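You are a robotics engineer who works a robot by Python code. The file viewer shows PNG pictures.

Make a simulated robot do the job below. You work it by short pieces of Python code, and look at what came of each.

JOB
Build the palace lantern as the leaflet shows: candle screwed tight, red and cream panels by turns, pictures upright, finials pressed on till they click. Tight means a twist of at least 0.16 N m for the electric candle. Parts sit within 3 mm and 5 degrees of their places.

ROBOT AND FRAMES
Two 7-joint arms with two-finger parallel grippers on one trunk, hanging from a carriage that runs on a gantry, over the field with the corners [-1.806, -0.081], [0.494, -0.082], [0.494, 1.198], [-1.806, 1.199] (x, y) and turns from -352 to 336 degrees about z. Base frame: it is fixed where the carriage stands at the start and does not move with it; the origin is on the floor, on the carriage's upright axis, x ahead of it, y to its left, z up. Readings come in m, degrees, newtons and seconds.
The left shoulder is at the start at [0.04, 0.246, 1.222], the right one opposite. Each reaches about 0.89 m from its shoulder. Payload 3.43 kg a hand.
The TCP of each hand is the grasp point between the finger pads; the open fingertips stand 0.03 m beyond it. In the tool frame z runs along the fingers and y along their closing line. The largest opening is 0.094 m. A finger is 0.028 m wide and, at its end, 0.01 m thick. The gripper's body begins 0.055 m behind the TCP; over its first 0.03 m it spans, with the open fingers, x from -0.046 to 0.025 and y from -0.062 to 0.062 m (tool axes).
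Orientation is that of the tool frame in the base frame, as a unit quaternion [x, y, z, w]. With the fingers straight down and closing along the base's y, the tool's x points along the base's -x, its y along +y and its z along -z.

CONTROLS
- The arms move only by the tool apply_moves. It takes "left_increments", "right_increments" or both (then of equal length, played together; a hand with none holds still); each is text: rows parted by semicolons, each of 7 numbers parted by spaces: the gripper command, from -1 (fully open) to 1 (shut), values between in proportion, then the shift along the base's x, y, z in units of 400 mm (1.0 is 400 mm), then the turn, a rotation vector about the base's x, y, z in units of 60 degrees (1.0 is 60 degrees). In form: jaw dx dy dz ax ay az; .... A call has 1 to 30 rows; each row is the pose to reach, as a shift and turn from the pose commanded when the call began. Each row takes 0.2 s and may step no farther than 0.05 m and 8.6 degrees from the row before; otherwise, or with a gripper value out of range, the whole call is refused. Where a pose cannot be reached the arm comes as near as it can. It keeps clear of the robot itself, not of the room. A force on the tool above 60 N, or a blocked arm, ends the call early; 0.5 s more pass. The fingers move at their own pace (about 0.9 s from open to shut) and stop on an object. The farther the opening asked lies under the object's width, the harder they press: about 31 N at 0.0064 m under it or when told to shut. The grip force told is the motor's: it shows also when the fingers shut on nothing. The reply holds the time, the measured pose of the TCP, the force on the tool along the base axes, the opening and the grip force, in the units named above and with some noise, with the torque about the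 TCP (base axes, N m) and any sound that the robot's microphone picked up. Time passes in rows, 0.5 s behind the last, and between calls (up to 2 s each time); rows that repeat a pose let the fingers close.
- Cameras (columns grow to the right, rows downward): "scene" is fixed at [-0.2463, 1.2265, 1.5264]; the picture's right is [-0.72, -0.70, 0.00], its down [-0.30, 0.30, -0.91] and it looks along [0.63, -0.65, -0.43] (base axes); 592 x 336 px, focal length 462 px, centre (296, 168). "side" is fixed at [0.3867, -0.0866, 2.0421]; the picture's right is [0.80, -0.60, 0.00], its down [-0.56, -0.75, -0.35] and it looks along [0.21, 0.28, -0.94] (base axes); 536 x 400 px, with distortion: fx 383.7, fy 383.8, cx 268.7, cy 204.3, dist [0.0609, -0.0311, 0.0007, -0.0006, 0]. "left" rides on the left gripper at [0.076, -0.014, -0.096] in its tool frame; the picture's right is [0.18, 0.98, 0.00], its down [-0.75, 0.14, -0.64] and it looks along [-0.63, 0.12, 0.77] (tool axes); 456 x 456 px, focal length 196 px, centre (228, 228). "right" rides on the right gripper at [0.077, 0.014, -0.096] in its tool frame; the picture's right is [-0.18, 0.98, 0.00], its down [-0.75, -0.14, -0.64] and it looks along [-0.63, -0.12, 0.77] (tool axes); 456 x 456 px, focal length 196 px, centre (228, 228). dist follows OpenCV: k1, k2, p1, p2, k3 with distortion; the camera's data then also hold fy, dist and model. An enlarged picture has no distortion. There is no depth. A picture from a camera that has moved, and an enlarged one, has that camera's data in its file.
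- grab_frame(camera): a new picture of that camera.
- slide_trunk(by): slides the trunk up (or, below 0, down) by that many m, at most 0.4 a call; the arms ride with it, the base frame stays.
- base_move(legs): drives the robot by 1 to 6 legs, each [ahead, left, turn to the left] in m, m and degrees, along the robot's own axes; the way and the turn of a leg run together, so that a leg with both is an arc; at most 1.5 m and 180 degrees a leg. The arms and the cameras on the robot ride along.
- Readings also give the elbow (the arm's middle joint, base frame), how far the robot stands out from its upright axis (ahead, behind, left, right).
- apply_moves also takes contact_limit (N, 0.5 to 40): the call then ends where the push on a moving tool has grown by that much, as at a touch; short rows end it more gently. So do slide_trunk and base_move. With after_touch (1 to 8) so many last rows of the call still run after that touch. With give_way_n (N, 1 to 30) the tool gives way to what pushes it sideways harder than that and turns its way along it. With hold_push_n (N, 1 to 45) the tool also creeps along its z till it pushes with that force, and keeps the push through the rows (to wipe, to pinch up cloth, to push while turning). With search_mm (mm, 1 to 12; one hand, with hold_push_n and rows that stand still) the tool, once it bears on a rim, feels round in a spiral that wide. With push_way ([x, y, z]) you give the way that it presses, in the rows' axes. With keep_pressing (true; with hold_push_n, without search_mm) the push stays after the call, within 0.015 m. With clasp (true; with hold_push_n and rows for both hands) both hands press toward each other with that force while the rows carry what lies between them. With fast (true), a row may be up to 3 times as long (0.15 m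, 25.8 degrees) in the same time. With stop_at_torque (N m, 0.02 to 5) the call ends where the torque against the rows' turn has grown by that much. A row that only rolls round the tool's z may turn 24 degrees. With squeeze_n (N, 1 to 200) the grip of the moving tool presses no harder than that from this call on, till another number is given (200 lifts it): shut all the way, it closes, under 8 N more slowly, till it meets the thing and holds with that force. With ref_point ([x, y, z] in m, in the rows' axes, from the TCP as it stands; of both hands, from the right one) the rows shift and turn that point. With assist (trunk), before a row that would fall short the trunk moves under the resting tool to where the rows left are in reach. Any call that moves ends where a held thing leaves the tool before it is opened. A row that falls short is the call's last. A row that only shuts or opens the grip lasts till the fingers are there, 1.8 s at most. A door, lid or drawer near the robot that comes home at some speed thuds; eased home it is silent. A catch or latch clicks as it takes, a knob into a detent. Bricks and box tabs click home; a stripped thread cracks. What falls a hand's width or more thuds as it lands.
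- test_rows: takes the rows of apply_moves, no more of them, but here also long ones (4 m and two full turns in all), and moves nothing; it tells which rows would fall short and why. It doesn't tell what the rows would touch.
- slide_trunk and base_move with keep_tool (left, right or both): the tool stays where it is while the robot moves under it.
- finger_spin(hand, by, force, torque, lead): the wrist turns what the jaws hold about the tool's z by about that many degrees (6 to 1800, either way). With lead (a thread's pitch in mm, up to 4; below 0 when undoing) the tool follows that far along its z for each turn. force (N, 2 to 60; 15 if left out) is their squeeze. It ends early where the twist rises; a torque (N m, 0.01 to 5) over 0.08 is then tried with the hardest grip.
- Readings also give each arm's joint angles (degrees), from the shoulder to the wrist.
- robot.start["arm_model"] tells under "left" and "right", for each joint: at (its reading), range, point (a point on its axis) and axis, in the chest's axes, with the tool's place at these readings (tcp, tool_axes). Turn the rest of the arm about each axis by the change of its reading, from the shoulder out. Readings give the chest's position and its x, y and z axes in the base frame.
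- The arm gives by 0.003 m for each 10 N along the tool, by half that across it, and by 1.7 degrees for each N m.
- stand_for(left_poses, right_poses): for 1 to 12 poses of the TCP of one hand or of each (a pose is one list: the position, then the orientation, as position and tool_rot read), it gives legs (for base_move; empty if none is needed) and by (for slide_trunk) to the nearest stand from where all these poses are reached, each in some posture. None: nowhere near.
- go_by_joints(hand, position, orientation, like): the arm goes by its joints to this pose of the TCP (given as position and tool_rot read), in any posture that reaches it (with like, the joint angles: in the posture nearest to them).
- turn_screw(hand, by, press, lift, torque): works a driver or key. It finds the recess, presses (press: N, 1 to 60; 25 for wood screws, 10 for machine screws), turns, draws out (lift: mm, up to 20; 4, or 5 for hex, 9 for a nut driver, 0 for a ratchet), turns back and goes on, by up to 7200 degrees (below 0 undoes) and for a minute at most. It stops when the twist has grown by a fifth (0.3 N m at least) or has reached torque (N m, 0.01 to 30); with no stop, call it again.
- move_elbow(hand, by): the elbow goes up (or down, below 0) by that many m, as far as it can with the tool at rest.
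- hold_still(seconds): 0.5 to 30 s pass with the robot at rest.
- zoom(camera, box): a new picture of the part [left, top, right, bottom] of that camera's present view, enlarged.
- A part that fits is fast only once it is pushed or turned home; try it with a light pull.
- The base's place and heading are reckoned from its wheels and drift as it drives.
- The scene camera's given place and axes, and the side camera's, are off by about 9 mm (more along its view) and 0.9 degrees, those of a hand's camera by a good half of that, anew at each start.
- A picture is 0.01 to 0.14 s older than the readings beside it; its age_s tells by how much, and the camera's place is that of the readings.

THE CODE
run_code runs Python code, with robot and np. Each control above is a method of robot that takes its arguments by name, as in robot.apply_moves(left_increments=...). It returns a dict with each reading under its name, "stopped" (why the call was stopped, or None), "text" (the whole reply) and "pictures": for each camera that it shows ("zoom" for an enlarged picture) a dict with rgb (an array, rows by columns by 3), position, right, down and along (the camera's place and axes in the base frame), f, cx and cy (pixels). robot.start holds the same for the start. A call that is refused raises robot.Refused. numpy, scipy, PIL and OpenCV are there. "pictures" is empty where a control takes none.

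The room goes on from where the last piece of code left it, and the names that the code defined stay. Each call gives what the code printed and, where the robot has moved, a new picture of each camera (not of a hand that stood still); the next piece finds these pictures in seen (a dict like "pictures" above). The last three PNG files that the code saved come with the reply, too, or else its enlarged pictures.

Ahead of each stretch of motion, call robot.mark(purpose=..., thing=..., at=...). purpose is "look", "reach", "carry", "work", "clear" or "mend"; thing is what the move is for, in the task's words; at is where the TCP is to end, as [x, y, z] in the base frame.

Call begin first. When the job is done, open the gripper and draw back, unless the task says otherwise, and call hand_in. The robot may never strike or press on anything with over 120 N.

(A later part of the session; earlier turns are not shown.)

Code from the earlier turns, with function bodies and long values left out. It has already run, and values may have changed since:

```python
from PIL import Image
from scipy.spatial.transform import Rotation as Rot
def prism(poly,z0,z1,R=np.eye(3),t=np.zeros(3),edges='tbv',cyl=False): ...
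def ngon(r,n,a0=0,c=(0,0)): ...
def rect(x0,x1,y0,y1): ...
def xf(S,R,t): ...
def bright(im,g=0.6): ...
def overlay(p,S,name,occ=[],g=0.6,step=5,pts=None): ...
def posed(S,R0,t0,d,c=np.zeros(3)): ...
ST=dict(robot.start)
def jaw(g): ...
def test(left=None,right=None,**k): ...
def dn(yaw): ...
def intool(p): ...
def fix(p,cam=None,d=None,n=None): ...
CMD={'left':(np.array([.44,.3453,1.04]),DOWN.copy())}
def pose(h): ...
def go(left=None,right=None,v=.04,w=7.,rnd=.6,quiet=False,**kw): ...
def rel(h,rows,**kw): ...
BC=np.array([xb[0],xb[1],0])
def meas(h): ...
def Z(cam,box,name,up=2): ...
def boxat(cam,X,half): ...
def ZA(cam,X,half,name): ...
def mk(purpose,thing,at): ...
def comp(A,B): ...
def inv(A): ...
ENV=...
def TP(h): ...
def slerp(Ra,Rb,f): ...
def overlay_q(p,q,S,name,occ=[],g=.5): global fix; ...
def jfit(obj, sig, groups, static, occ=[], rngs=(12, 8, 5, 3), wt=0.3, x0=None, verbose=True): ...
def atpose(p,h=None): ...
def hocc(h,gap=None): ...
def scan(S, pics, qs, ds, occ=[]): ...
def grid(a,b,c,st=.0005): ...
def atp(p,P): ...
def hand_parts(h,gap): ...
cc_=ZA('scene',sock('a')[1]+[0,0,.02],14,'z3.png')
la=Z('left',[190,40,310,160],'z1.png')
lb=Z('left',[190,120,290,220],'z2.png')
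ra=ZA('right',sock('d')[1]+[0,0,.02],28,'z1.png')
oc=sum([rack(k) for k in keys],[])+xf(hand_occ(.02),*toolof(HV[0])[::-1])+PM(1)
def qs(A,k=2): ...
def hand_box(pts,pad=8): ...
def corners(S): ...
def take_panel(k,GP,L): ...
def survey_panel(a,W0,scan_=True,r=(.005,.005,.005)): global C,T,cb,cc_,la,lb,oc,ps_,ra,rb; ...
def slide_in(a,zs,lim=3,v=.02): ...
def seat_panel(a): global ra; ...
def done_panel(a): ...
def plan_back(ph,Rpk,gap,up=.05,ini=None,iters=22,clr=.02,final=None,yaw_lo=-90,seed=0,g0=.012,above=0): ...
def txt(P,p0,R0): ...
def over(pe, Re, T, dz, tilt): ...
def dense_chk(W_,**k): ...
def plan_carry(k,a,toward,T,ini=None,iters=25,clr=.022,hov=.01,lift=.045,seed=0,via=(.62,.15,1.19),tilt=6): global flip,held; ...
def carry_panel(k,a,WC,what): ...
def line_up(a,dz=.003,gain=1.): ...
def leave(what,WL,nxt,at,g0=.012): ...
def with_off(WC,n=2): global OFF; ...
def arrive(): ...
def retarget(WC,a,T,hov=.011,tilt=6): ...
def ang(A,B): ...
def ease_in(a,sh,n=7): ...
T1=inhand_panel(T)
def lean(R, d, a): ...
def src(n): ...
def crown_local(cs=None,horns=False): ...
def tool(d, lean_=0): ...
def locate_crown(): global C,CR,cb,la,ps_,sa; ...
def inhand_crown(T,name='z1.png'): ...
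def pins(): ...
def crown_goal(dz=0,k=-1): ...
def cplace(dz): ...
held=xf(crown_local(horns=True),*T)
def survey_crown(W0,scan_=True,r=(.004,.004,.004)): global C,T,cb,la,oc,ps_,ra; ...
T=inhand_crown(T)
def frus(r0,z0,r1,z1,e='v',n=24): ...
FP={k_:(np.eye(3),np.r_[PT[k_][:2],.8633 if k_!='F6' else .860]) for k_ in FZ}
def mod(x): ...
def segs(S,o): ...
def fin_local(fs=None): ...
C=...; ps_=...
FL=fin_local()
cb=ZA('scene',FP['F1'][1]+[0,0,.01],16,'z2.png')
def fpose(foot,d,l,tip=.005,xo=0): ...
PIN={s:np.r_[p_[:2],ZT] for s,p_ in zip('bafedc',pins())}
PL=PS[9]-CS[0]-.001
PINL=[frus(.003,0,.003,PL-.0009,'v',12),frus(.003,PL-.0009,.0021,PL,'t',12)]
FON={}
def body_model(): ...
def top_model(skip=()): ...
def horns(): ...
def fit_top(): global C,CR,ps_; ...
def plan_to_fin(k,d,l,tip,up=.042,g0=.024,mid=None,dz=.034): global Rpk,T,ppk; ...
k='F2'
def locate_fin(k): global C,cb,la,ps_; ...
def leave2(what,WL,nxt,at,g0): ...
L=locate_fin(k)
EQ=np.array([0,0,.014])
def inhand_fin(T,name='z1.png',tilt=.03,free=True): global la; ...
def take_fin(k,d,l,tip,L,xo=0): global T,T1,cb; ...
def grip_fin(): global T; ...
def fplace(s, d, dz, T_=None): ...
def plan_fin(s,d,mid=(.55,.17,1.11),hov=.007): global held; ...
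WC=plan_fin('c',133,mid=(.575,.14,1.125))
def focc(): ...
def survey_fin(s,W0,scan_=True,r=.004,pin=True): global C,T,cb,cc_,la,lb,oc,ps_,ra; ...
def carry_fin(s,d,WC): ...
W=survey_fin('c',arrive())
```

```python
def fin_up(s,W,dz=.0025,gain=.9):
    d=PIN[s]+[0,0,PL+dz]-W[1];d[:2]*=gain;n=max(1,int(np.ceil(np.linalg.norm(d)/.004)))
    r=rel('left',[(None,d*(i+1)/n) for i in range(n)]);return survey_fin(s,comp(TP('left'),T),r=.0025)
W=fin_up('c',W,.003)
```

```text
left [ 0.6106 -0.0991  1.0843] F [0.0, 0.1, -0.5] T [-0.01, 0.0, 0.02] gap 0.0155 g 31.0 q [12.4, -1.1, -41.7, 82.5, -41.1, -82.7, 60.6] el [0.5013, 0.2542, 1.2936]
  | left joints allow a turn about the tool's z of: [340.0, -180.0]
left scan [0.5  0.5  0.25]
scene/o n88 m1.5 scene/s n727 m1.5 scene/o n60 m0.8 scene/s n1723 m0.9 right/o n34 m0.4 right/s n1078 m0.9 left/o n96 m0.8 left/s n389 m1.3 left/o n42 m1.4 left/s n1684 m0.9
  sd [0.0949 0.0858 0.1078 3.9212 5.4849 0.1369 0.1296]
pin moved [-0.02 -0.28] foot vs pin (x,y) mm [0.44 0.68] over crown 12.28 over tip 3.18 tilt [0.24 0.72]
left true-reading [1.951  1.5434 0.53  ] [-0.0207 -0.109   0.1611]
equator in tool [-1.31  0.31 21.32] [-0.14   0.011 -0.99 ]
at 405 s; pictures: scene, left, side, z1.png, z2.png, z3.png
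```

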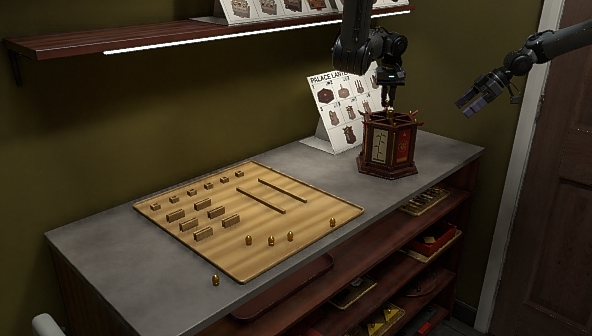

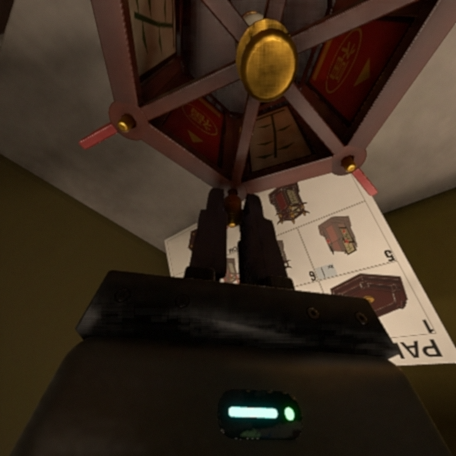

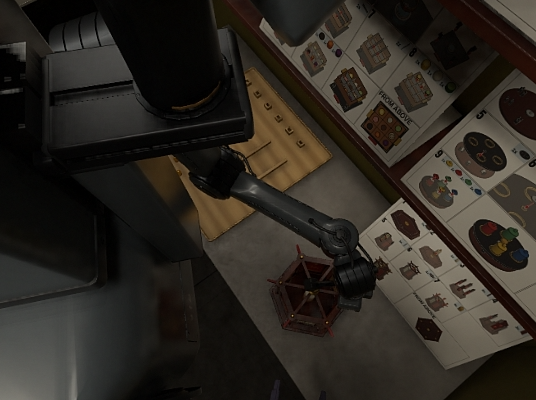

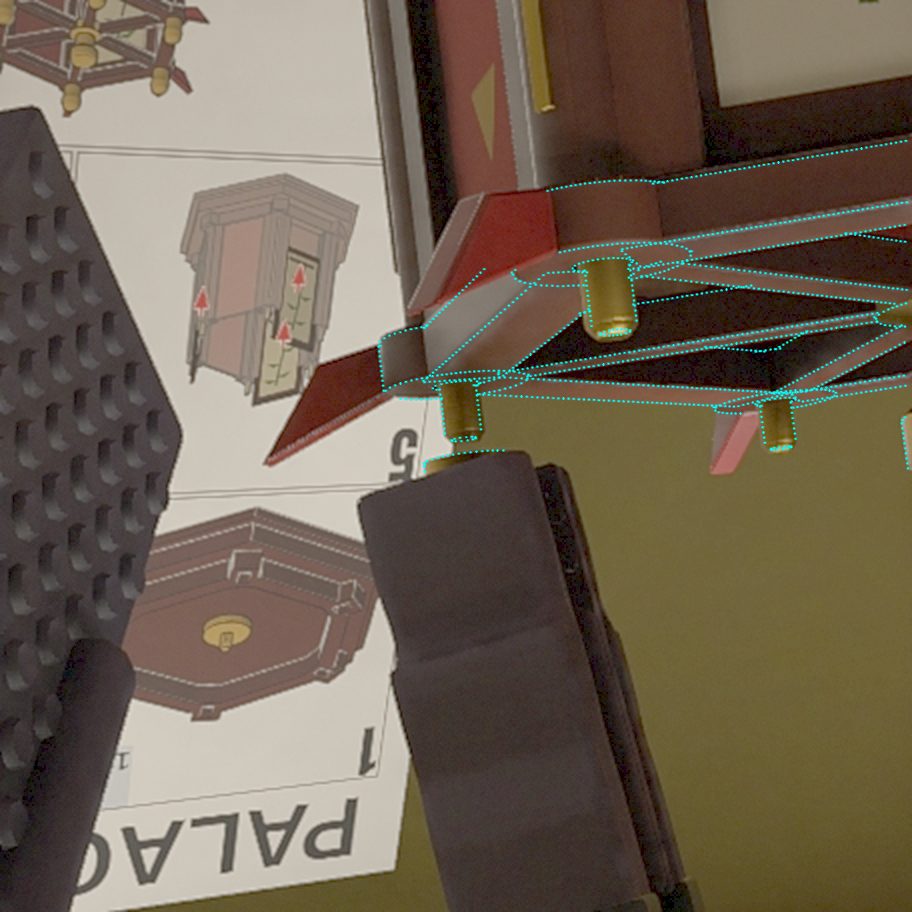

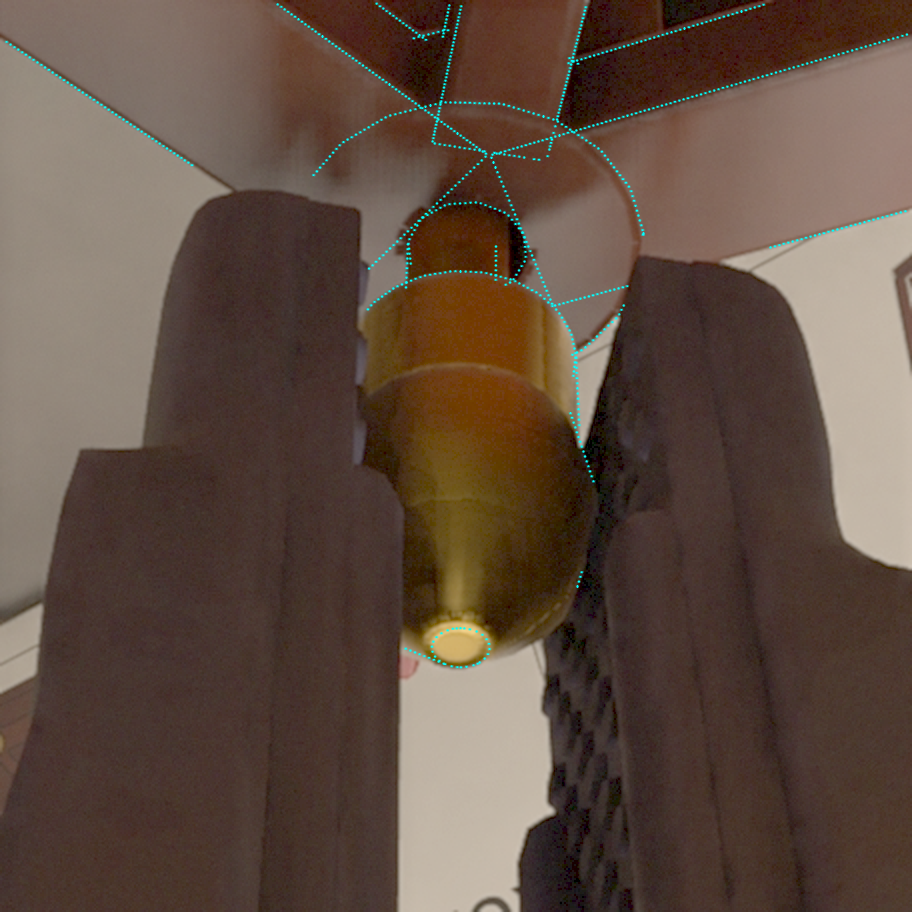

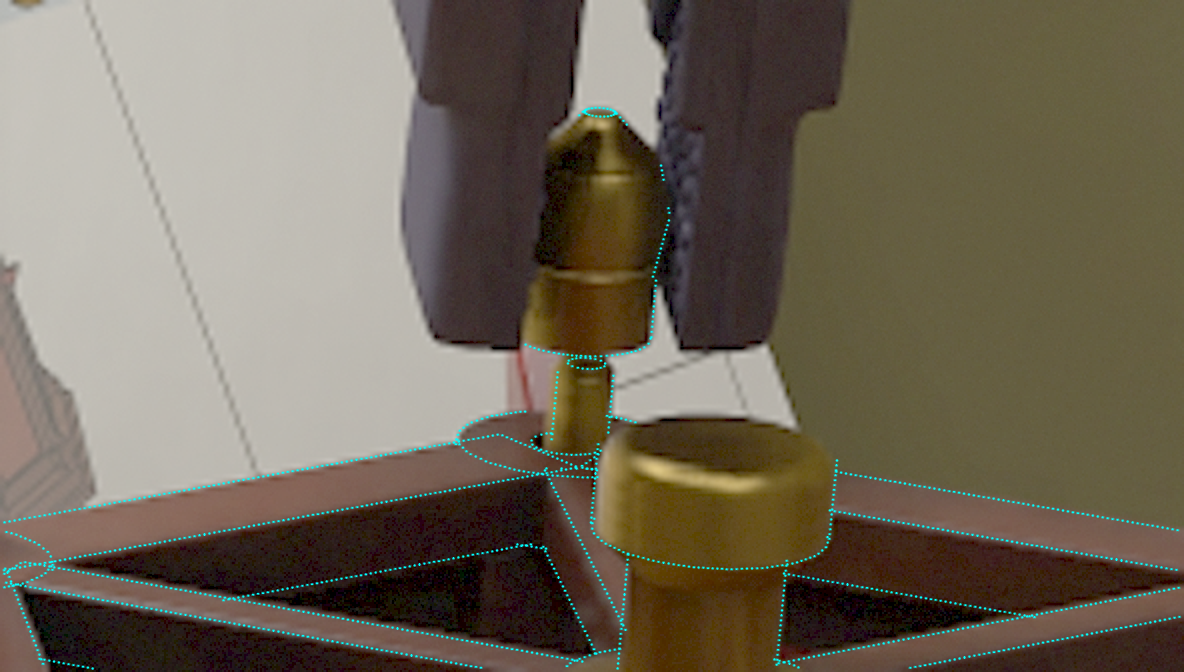

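```python
def fin_down(s,W,gain=.9,lim=3):
    o=(PIN[s]-W[1])*[gain,gain,0];h=W[1][2]-PIN[s][2];m0=meas('left')[0];c0=pose('left');g=max(.0005,h-PL-.0012)
    zs=[g*.5,g]+list(np.arange(g+.0015,h+.002,.0015))
    r=rel('left',[(None,o+[0,0,-z_]) for z_ in zs],contact_limit=lim);d=meas('left')[0]-m0;print('moved',d*1000,'of',h*1000,[l for l in r['text'].split('\n') if 'sound' in l.lower() or 'click' in l.lower()])
    if r['stopped']:CMD['left']=(c0[0]+o+[0,0,d[2]],c0[1])
    return survey_fin(s,comp(TP('left'),T),r=.0025,pin=False)
W=fin_down('c',W)
```

```text
STOPPED stopped in row 10 (left hand): the force on the tool changed by as much as was asked; the commanded pose now lies on the row's line, as far along as the tool got
left [ 0.6108 -0.1     1.0727] F [-0.6, -0.3, -1.6] T [0.0, -0.01, -0.01] gap 0.0155 g 31.1 q [13.9, -0.3, -43.7, 80.4, -42.3, -80.3, 63.5] el [0.5114, 0.2568, 1.2966]
  | left joints allow a turn about the tool's z of: [340.0, -170.0]
  | heard: snap
  | stopped in row 10 (left hand): the force on the tool changed by as much as was asked; the commanded pose now lies on the row's line, as far along as the tool got
moved [  0.2  -0.9 -11.6] of 12.281604775113975 []
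left scan [0.5  0.5  1.25]
scene/o n53 m1.1 scene/s n723 m1.5 scene/o n36 m0.6 scene/s n1711 m0.9 right/o n12 m1.1 right/s n1076 m0.9 left/o n87 m0.8 left/s n448 m0.9 left/o n40 m1.0 left/s n1733 m0.9
  sd [0.1057 0.0854 0.119  3.9484 5.5704 0.3    0.3   ]
pin moved [0. 0.] foot vs pin (x,y) mm [0.38 0.16] over crown 1.14 over tip -7.96 tilt [-0.13  0.99]
left true-reading [1.7468 1.8554 0.8878] [ 0.1406 -0.1051  0.1179]
equator in tool [-1.16  0.3  21.19] [-0.131  0.01  -0.991]
at 408 s; pictures: scene, left, side, z1.png, z2.png, z3.png
```

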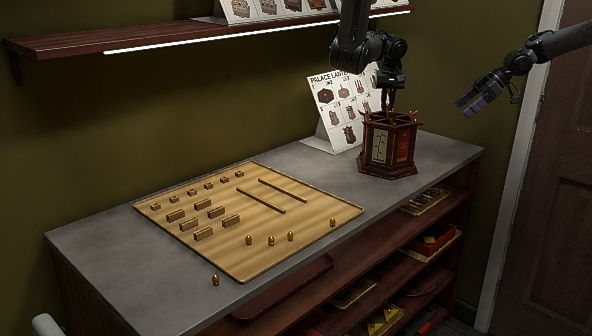

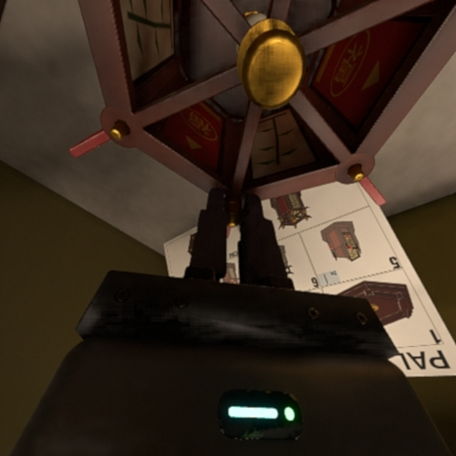

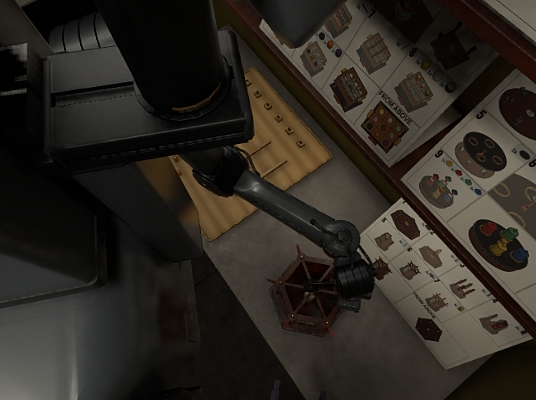

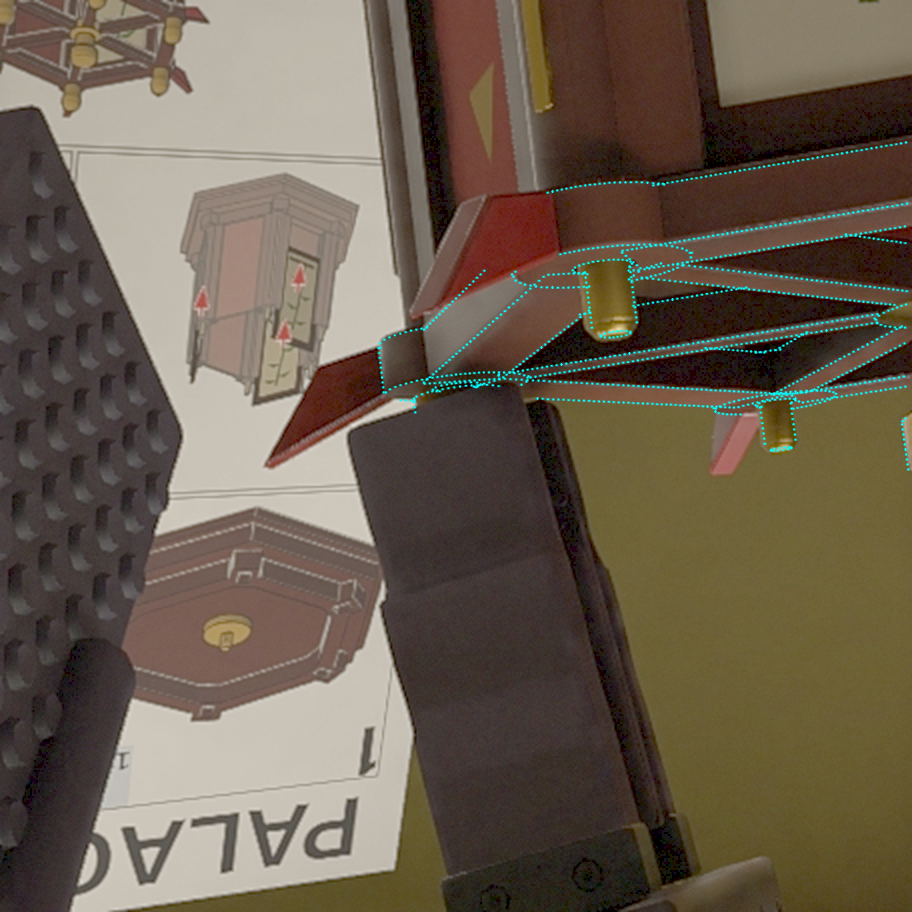

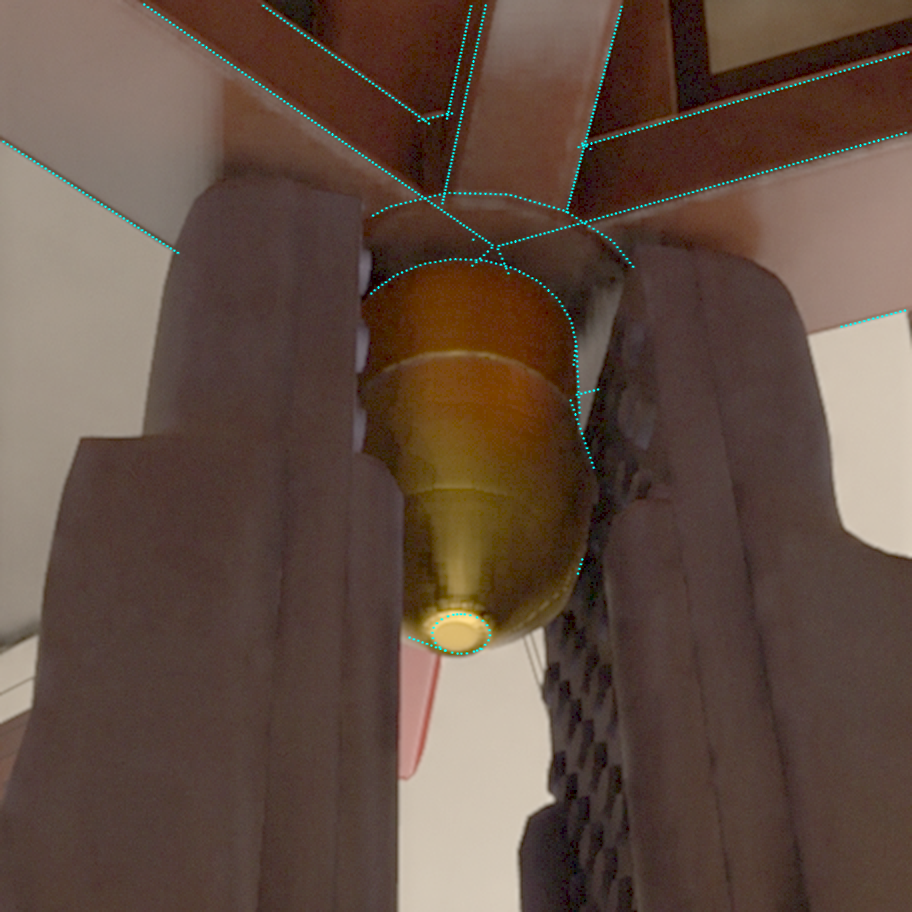

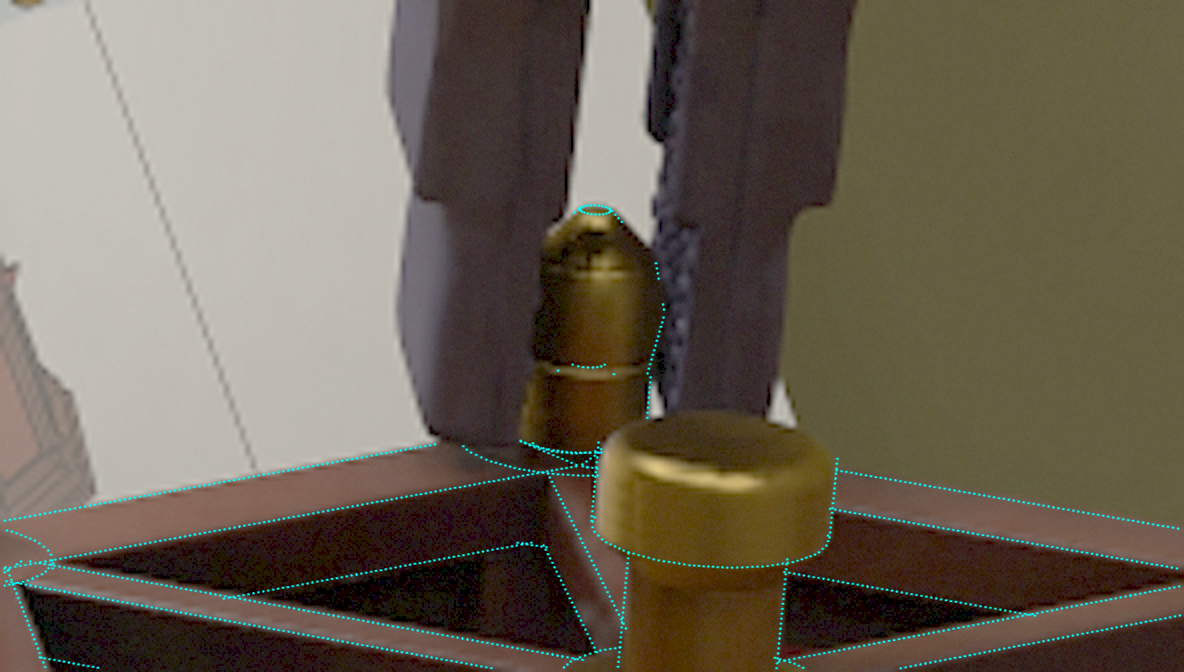

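```python
mk('work','finial',meas('left')[0]);m0=meas('left')[0];c0=pose('left')
r=rel('left',[(None,)]*4,hold_push_n=10,push_way=[0,0,-1]);d=meas('left')[0]-m0;print('moved',d*1000,ST['left_mean force'])
CMD['left']=(c0[0]+[0,0,d[2]],c0[1]);W=survey_fin('c',comp(TP('left'),T),r=.002,pin=False)
ra0=ZA('right',np.r_[BC[:2],1.0],75,'z2.png');Image.fromarray(bright(ra0['rgb'],.45)).save('z2.png')
```

```text
left [ 0.6115 -0.1001  1.0737] F [-0.8, 0.8, 8.7] T [-0.06, -0.04, -0.02] gap 0.0155 g 31.1 q [14.1, -0.1, -44.1, 80.4, -41.9, -79.8, 63.5] el [0.513, 0.2538, 1.2946]
  | left joints allow a turn about the tool's z of: [340.0, -160.0]
moved [ 0.7 -0.1  1. ] [-0.71, 0.57, 9.5]
left scan [ 0.5 -0.  -1. ]
scene/o n55 m1.4 scene/s n725 m1.5 scene/o n37 m0.6 scene/s n1714 m0.9 right/o n11 m1.1 right/s n1058 m1.0 left/o n87 m0.7 left/s n443 m0.8 left/o n38 m1.1 left/s n1691 m1.0
  sd [0.1023 0.0834 0.1155 4.0372 5.2535 0.3    0.3   ]
pin moved [0. 0.] foot vs pin (x,y) mm [ 0.66 -0.07] over crown 0.92 over tip -8.18 tilt [-0.31  0.69]
left true-reading [ 1.2723  1.7848 -0.3285] [0.1889 0.0193 0.034 ]
equator in tool [-1.15  0.26 21.21] [-0.137  0.001 -0.991]
at 409 s; pictures: scene, side, z1.png, z3.png, z2.png
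```

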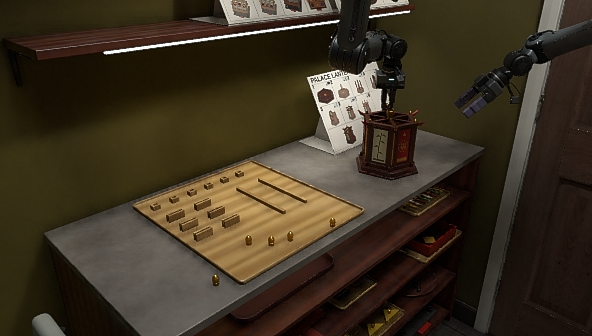

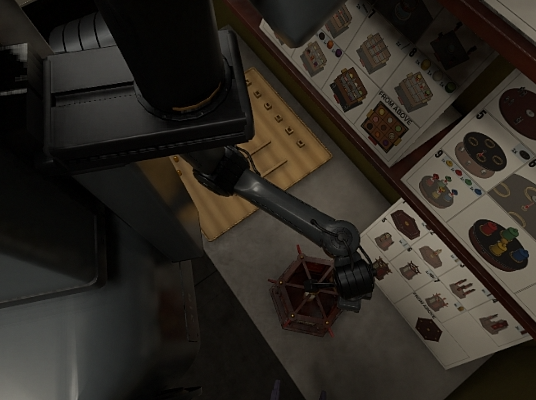

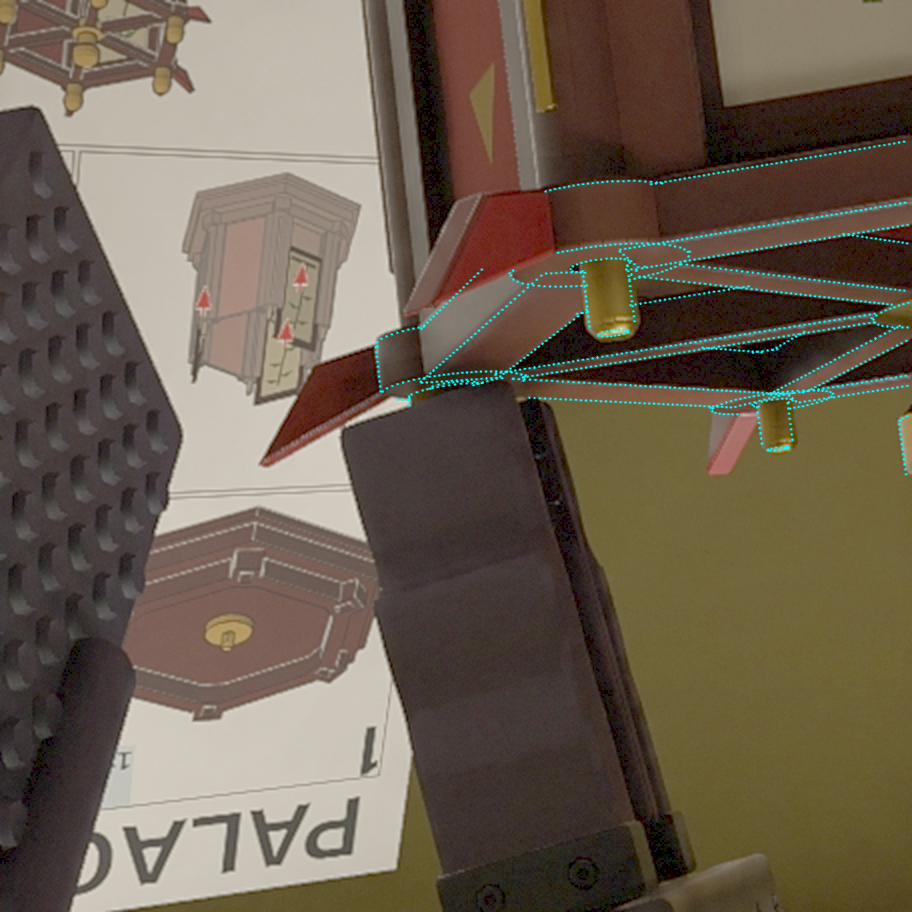

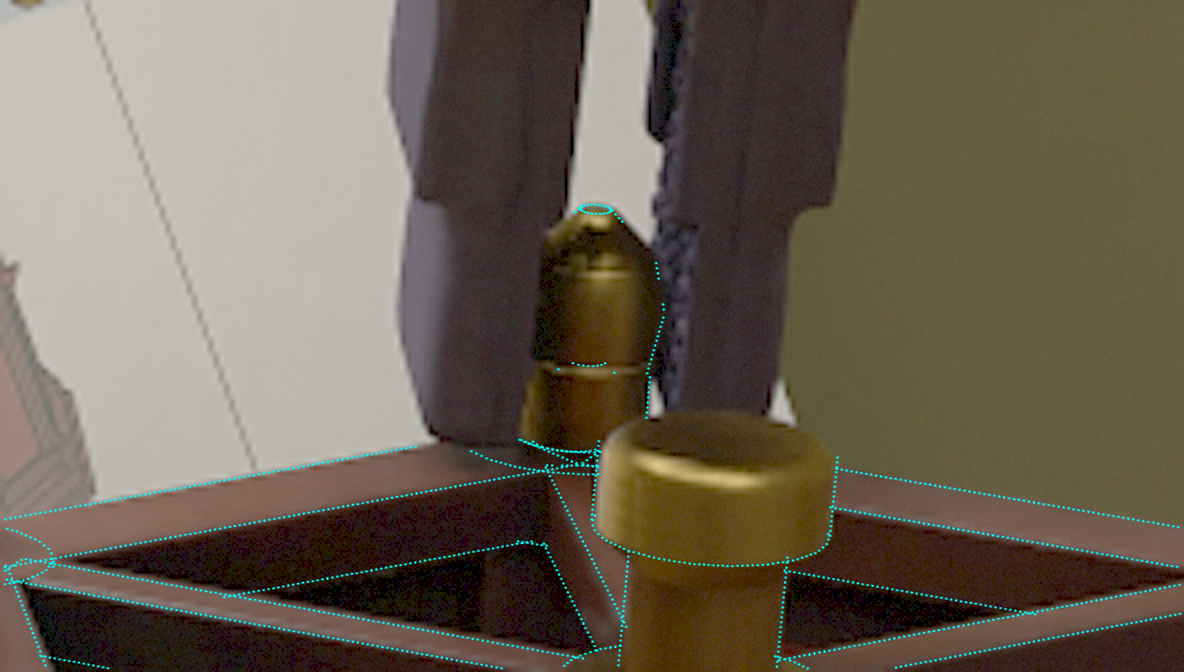

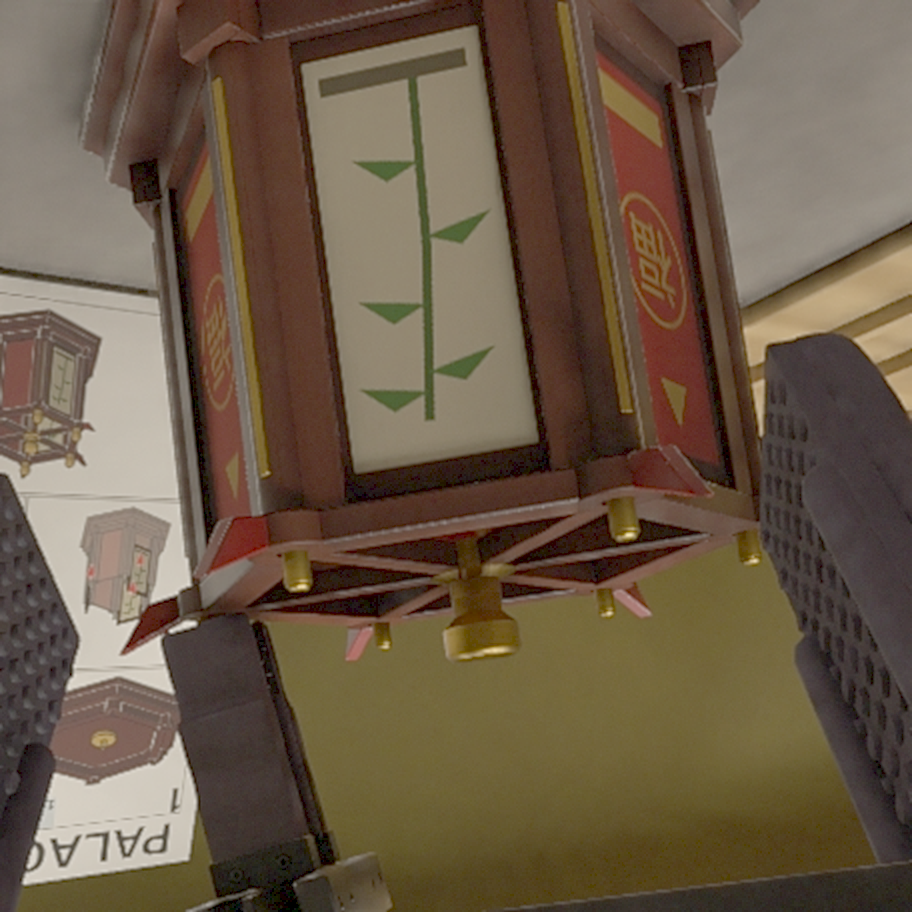

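```python
print(ST['left_contact_force']);m0=meas('left')[0]
r=rel('left',[(None,[0,0,.001]),(None,[0,0,.002]),(None,[0,0,.003]),(None,[0,0,.003]),(None,[0,0,.003])]);print('moved',(meas('left')[0]-m0)*1000,ST['left_mean force'])
ra1=ZA('right',np.r_[BC[:2],1.0],75,'z2.png') if False else Z('right',boxat('right',np.r_[BC[:2],1.0],75),'z2.png')
W=survey_fin('c',(W[0],W[1]+[0,0,.0005]),r=.002,pin=False);Image.fromarray(bright(ra1['rgb'],.45)).save('z2.png')
```

```text
[-0.8, 0.8, 8.7]
left [ 0.6114 -0.1002  1.0737] F [-0.2, 0.5, 3.9] T [-0.07, -0.03, 0.0] gap 0.0155 g 31.4 q [14.1, -0.2, -44.0, 80.2, -41.9, -80.0, 63.5] el [0.513, 0.2538, 1.2946]
  | left joints allow a turn about the tool's z of: [340.0, -160.0]
moved [-0.1 -0.1  0. ] [-0.32, 0.15, 4.05]
left scan [-0. -0. -0.]
scene/o n54 m1.3 scene/s n725 m1.4 scene/o n36 m0.6 scene/s n1718 m0.9 right/o n12 m1.2 right/s n1071 m1.1 left/o n88 m0.7 left/s n475 m1.0 left/o n41 m1.3 left/s n1697 m1.1
  sd [0.1055 0.0867 0.1187 4.1205 5.3294 0.3    0.3   ]
pin moved [0. 0.] foot vs pin (x,y) mm [ 0.69 -0.11] over crown 0.99 over tip -8.11 tilt [-0.71  0.77]
left true-reading [ 1.3786  1.9388 -0.2595] [-0.0497  0.0519  0.0448]
equator in tool [-1.12  0.19 21.22] [-0.134 -0.004 -0.991]
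at 410 s; pictures: scene, side, z1.png, z3.png, z2.png
```

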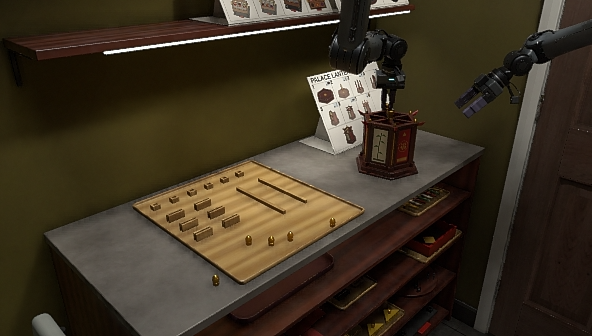

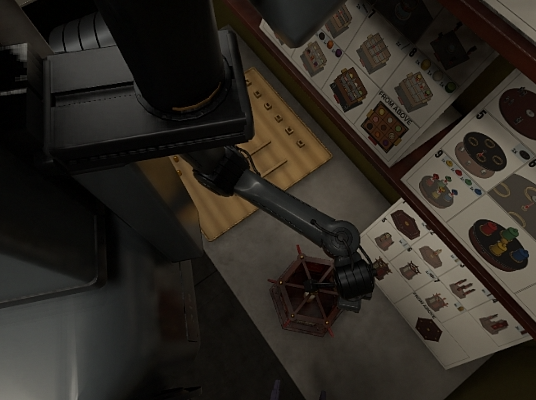

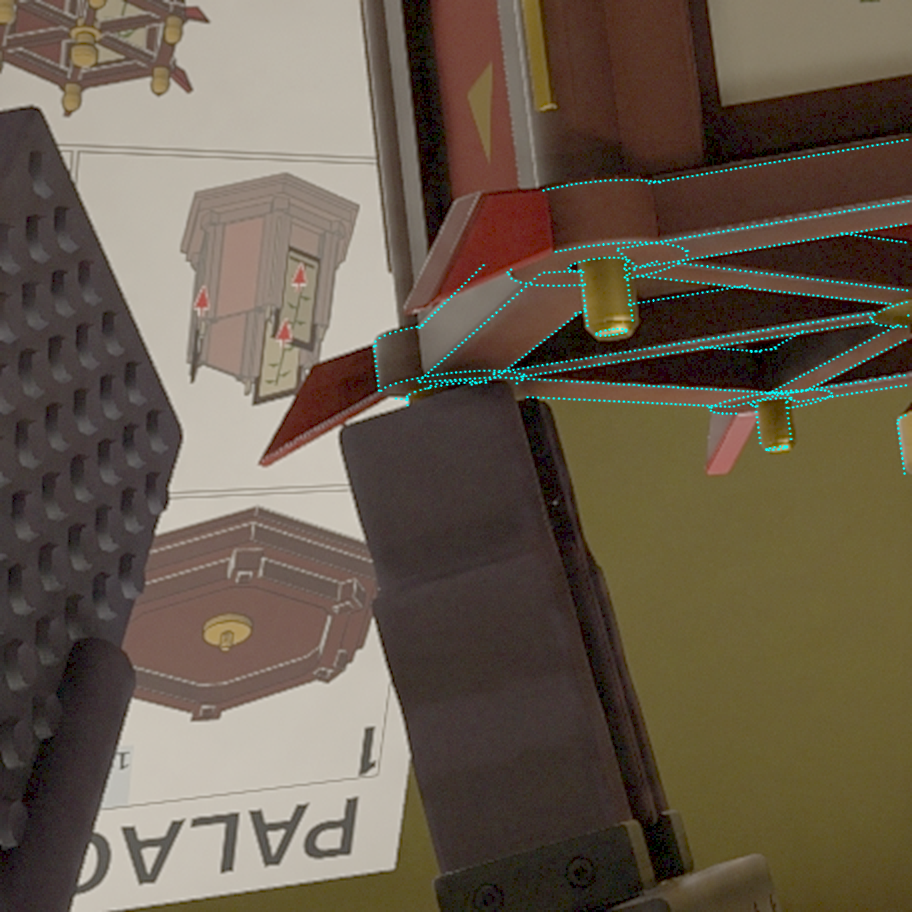

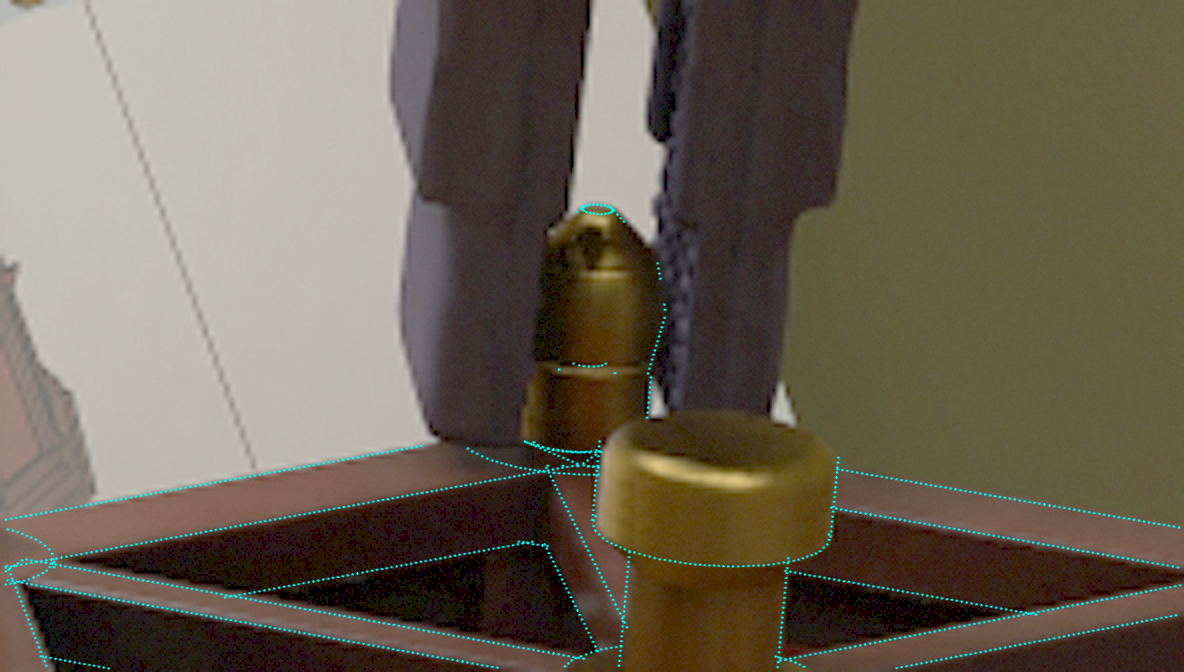

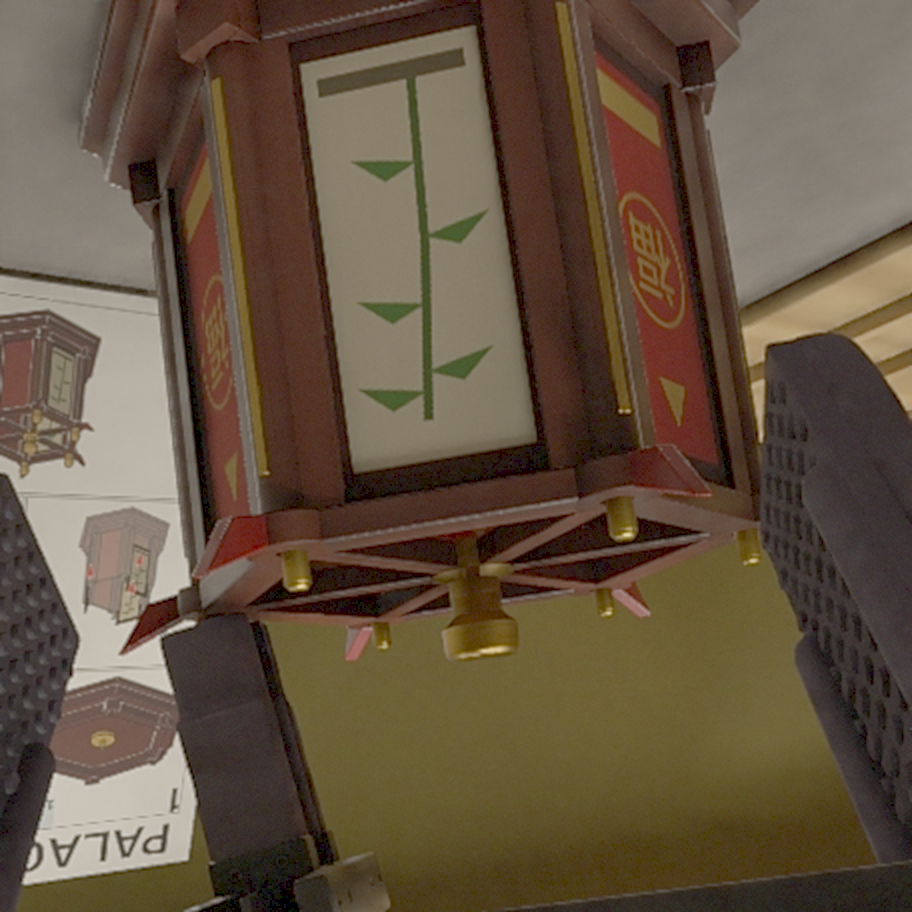

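```python
m0=meas('left')[0]
r=rel('left',[(None,[0,0,z_]) for z_ in (.0015,.003,.004,.004,.004)]);print('moved',(meas('left')[0]-m0)*1000,ST['left_mean force'])
ra1=Z('right',boxat('right',np.r_[BC[:2],1.0],75),'z2.png')
W=survey_fin('c',(W[0],W[1]+[0,0,.0005]),r=.003,pin=False);Image.fromarray(bright(ra1['rgb'],.45)).save('z2.png')
```

```text
left [ 0.6113 -0.0997  1.0759] F [0.3, -0.3, -1.0] T [-0.04, -0.04, 0.04] gap 0.0155 g 30.7 q [13.7, -0.4, -43.2, 80.8, -42.5, -80.8, 63.3] el [0.5062, 0.2545, 1.2947]
  | left joints allow a turn about the tool's z of: [340.0, -170.0]
moved [-0.1  0.5  2.2] [-0.15, 0.09, -1.74]
left scan [-0.   0.5  0.5]
scene/o n52 m1.7 scene/s n588 m1.4 scene/o n36 m1.4 scene/s n1670 m1.1 right/o n9 m1.9 right/s n982 m1.2 left/o n86 m1.1 left/s n495 m1.3 left/o n40 m1.1 left/s n1703 m1.1
  sd [0.1224 0.0965 0.1439 4.0173 5.6168 0.3    0.3   ]
pin moved [0. 0.] foot vs pin (x,y) mm [0.24 0.32] over crown 1.85 over tip -7.25 tilt [-0.49  1.2 ]
left true-reading [ 1.4565  1.4986 -2.1579] [0.1276 0.1866 0.0008]
equator in tool [-0.78  0.22 20.57] [-0.123  0.004 -0.992]
at 411 s; pictures: scene, side, z1.png, z3.png, z2.png
```

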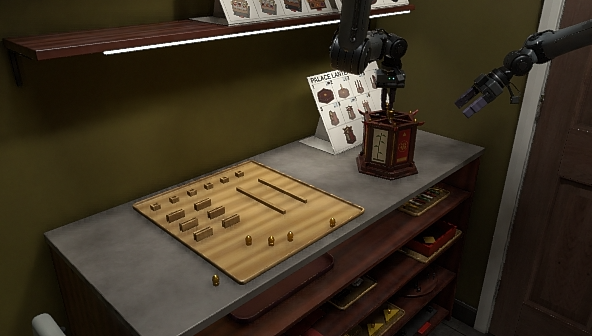

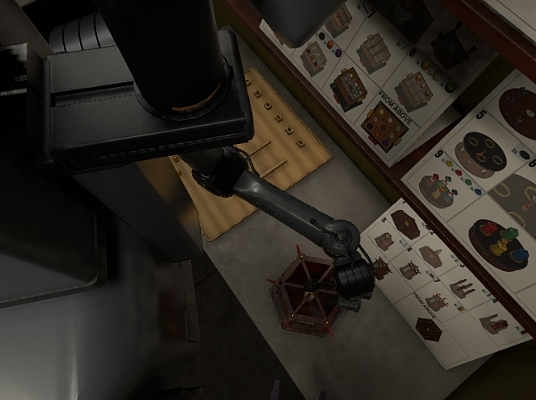

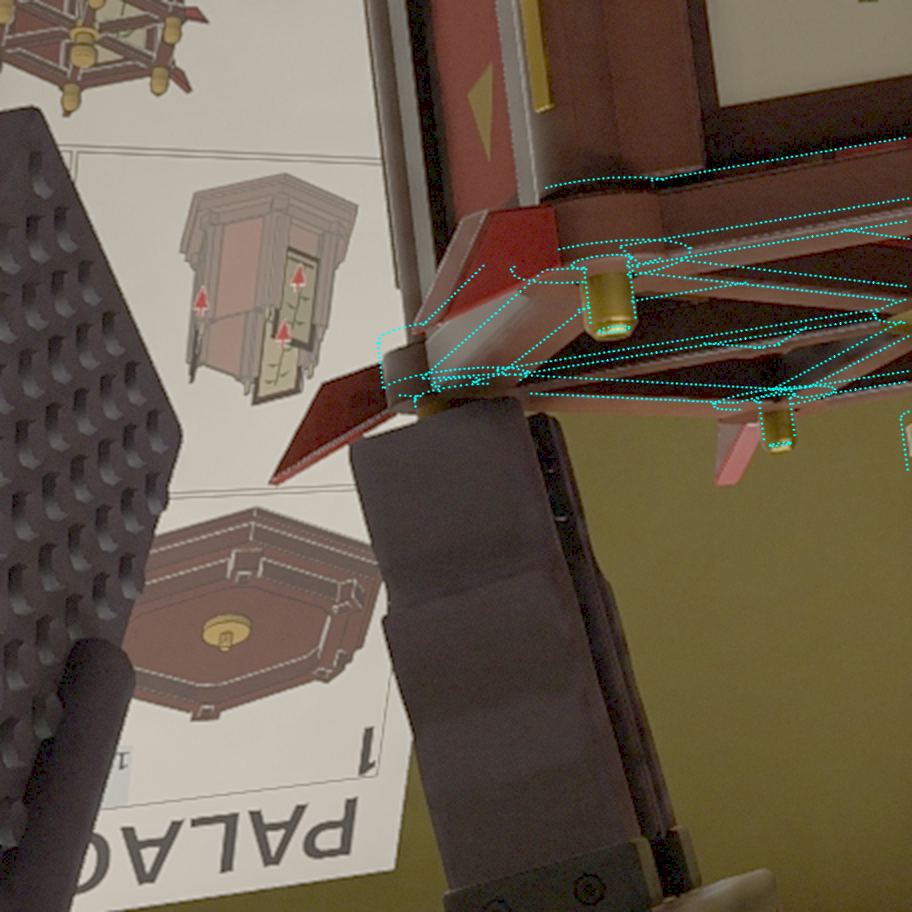

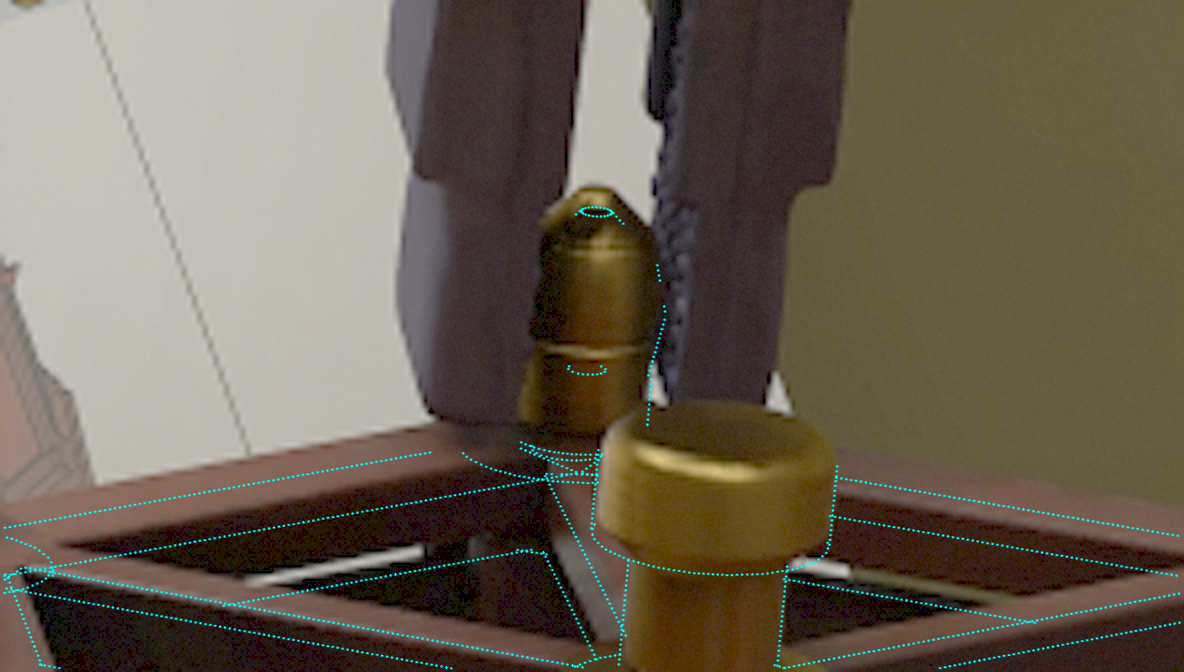

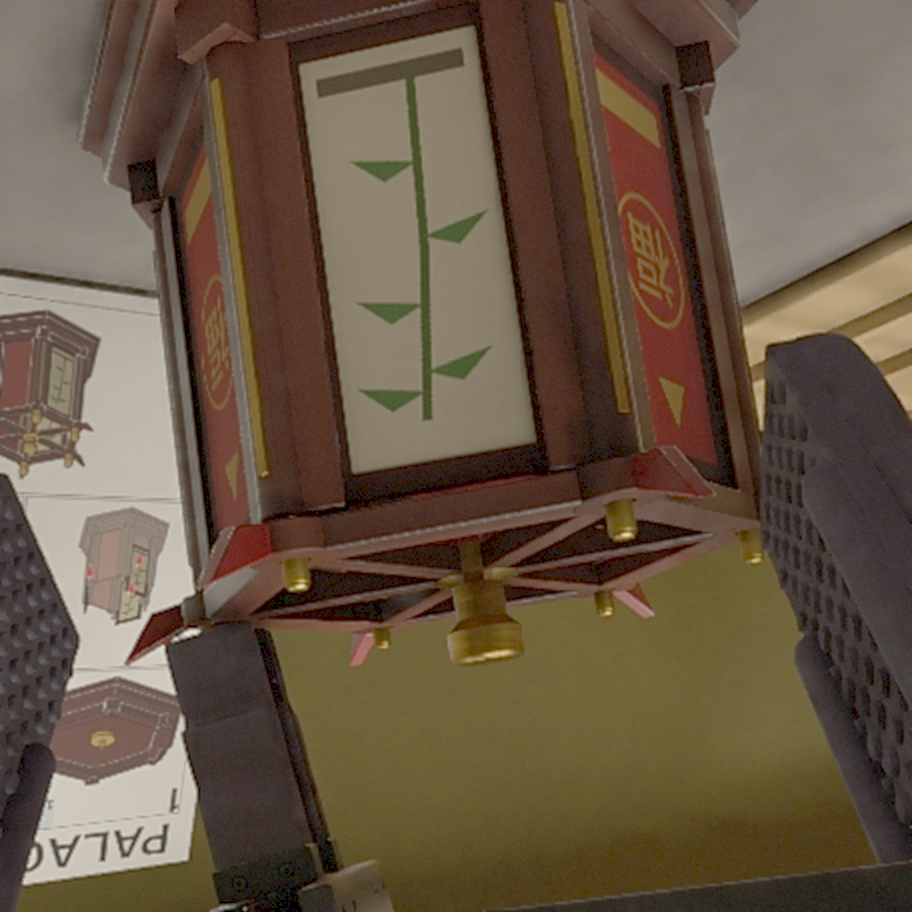

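```python
m0=meas('left')[0]
r=rel('left',[(None,[0,0,-z_]) for z_ in (.0015,.003,.0038,.0038,.0038)]);print('moved',(meas('left')[0]-m0)*1000,ST['left_mean force'])
CMD['left']=(meas('left')[0]+[.0014,.0018,0],meas('left')[1])
W=survey_fin('c',(np.eye(3)@W[0],PIN['c']+[.0004,0,.001]),r=.002,pin=False)
def done_fin(s,W):FON[s]=(np.eye(3),W[1]);ENV['N'+s]=xf([prism(ngon(.0083,10),0,.0255)],*FON[s])
done_fin('c',W)
k='F3';WL=plan_to_fin(k,150,8,.0075,g0=.026,up=.045,mid=[.575,.16,1.115])
```

```text
left [ 0.6115 -0.0995  1.0726] F [0.0, 0.5, 1.7] T [-0.02, -0.03, 0.03] gap 0.0155 g 30.9 q [13.9, -0.2, -43.8, 80.3, -42.0, -80.2, 63.3] el [0.5112, 0.256, 1.2954]
  | left joints allow a turn about the tool's z of: [340.0, -160.0]
moved [ 0.2  0.2 -3.3] [0.19, 0.36, 2.37]
left scan [-0.   0.5  1. ]
scene/o n53 m1.3 scene/s n716 m1.5 scene/o n36 m0.5 scene/s n1714 m0.9 right/o n11 m1.3 right/s n1078 m1.0 left/o n86 m0.7 left/s n424 m0.9 left/o n40 m1.2 left/s n1725 m0.9
  sd [0.1031 0.0879 0.1238 3.9619 5.0359 0.3    0.3   ]
pin moved [0. 0.] foot vs pin (x,y) mm [0.51 0.07] over crown 1.17 over tip -7.93 tilt [-0.78  1.06]
left true-reading [1.2095 1.2635 0.8626] [ 0.0761  0.0432 -0.0487]
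equator in tool [-1.02  0.22 21.02] [-0.123 -0.    -0.992]
left n 66 ik err 0.0001 min margin 3 q end [-50.  45. -22.  81.  -2. -12.  45.] el [0.37 0.61 1.44]
   clear: fing-Nc 3.8@3, fing-F3 4.1@61, fing-tray 5.6@65, fing-crown 8.7@0, fing-table 8.9@65, fing-Sc 9.6@1, fing-rim 14.4@65, fing-F4 14.6@65, fing-W343 19.7@0, fing-W283 19.7@0
22 rows: every row is in reach
[[ 10  -3 -36  87 -47 -88  62]
 [ -1   0 -29 101 -51 -92  60]
 [-13   4 -21 112 -54 -91  58]
 [-24   7 -12 121 -56 -87  55]
 [-32  21 -10 125 -52 -76  60]
 [-40  42 -18 126 -28 -62  58]
 [-50  50 -18 122 -13 -50  53]
 [-58  53 -16 115  -5 -39  51]
 [-63  54 -15 106  -1 -27  50]
 [-58  50 -18  91  -1 -16  48]
 [-50  45 -22  81  -2 -12  45]]
at 412 s; pictures: scene, side, z1.png, z2.png, z3.png
```

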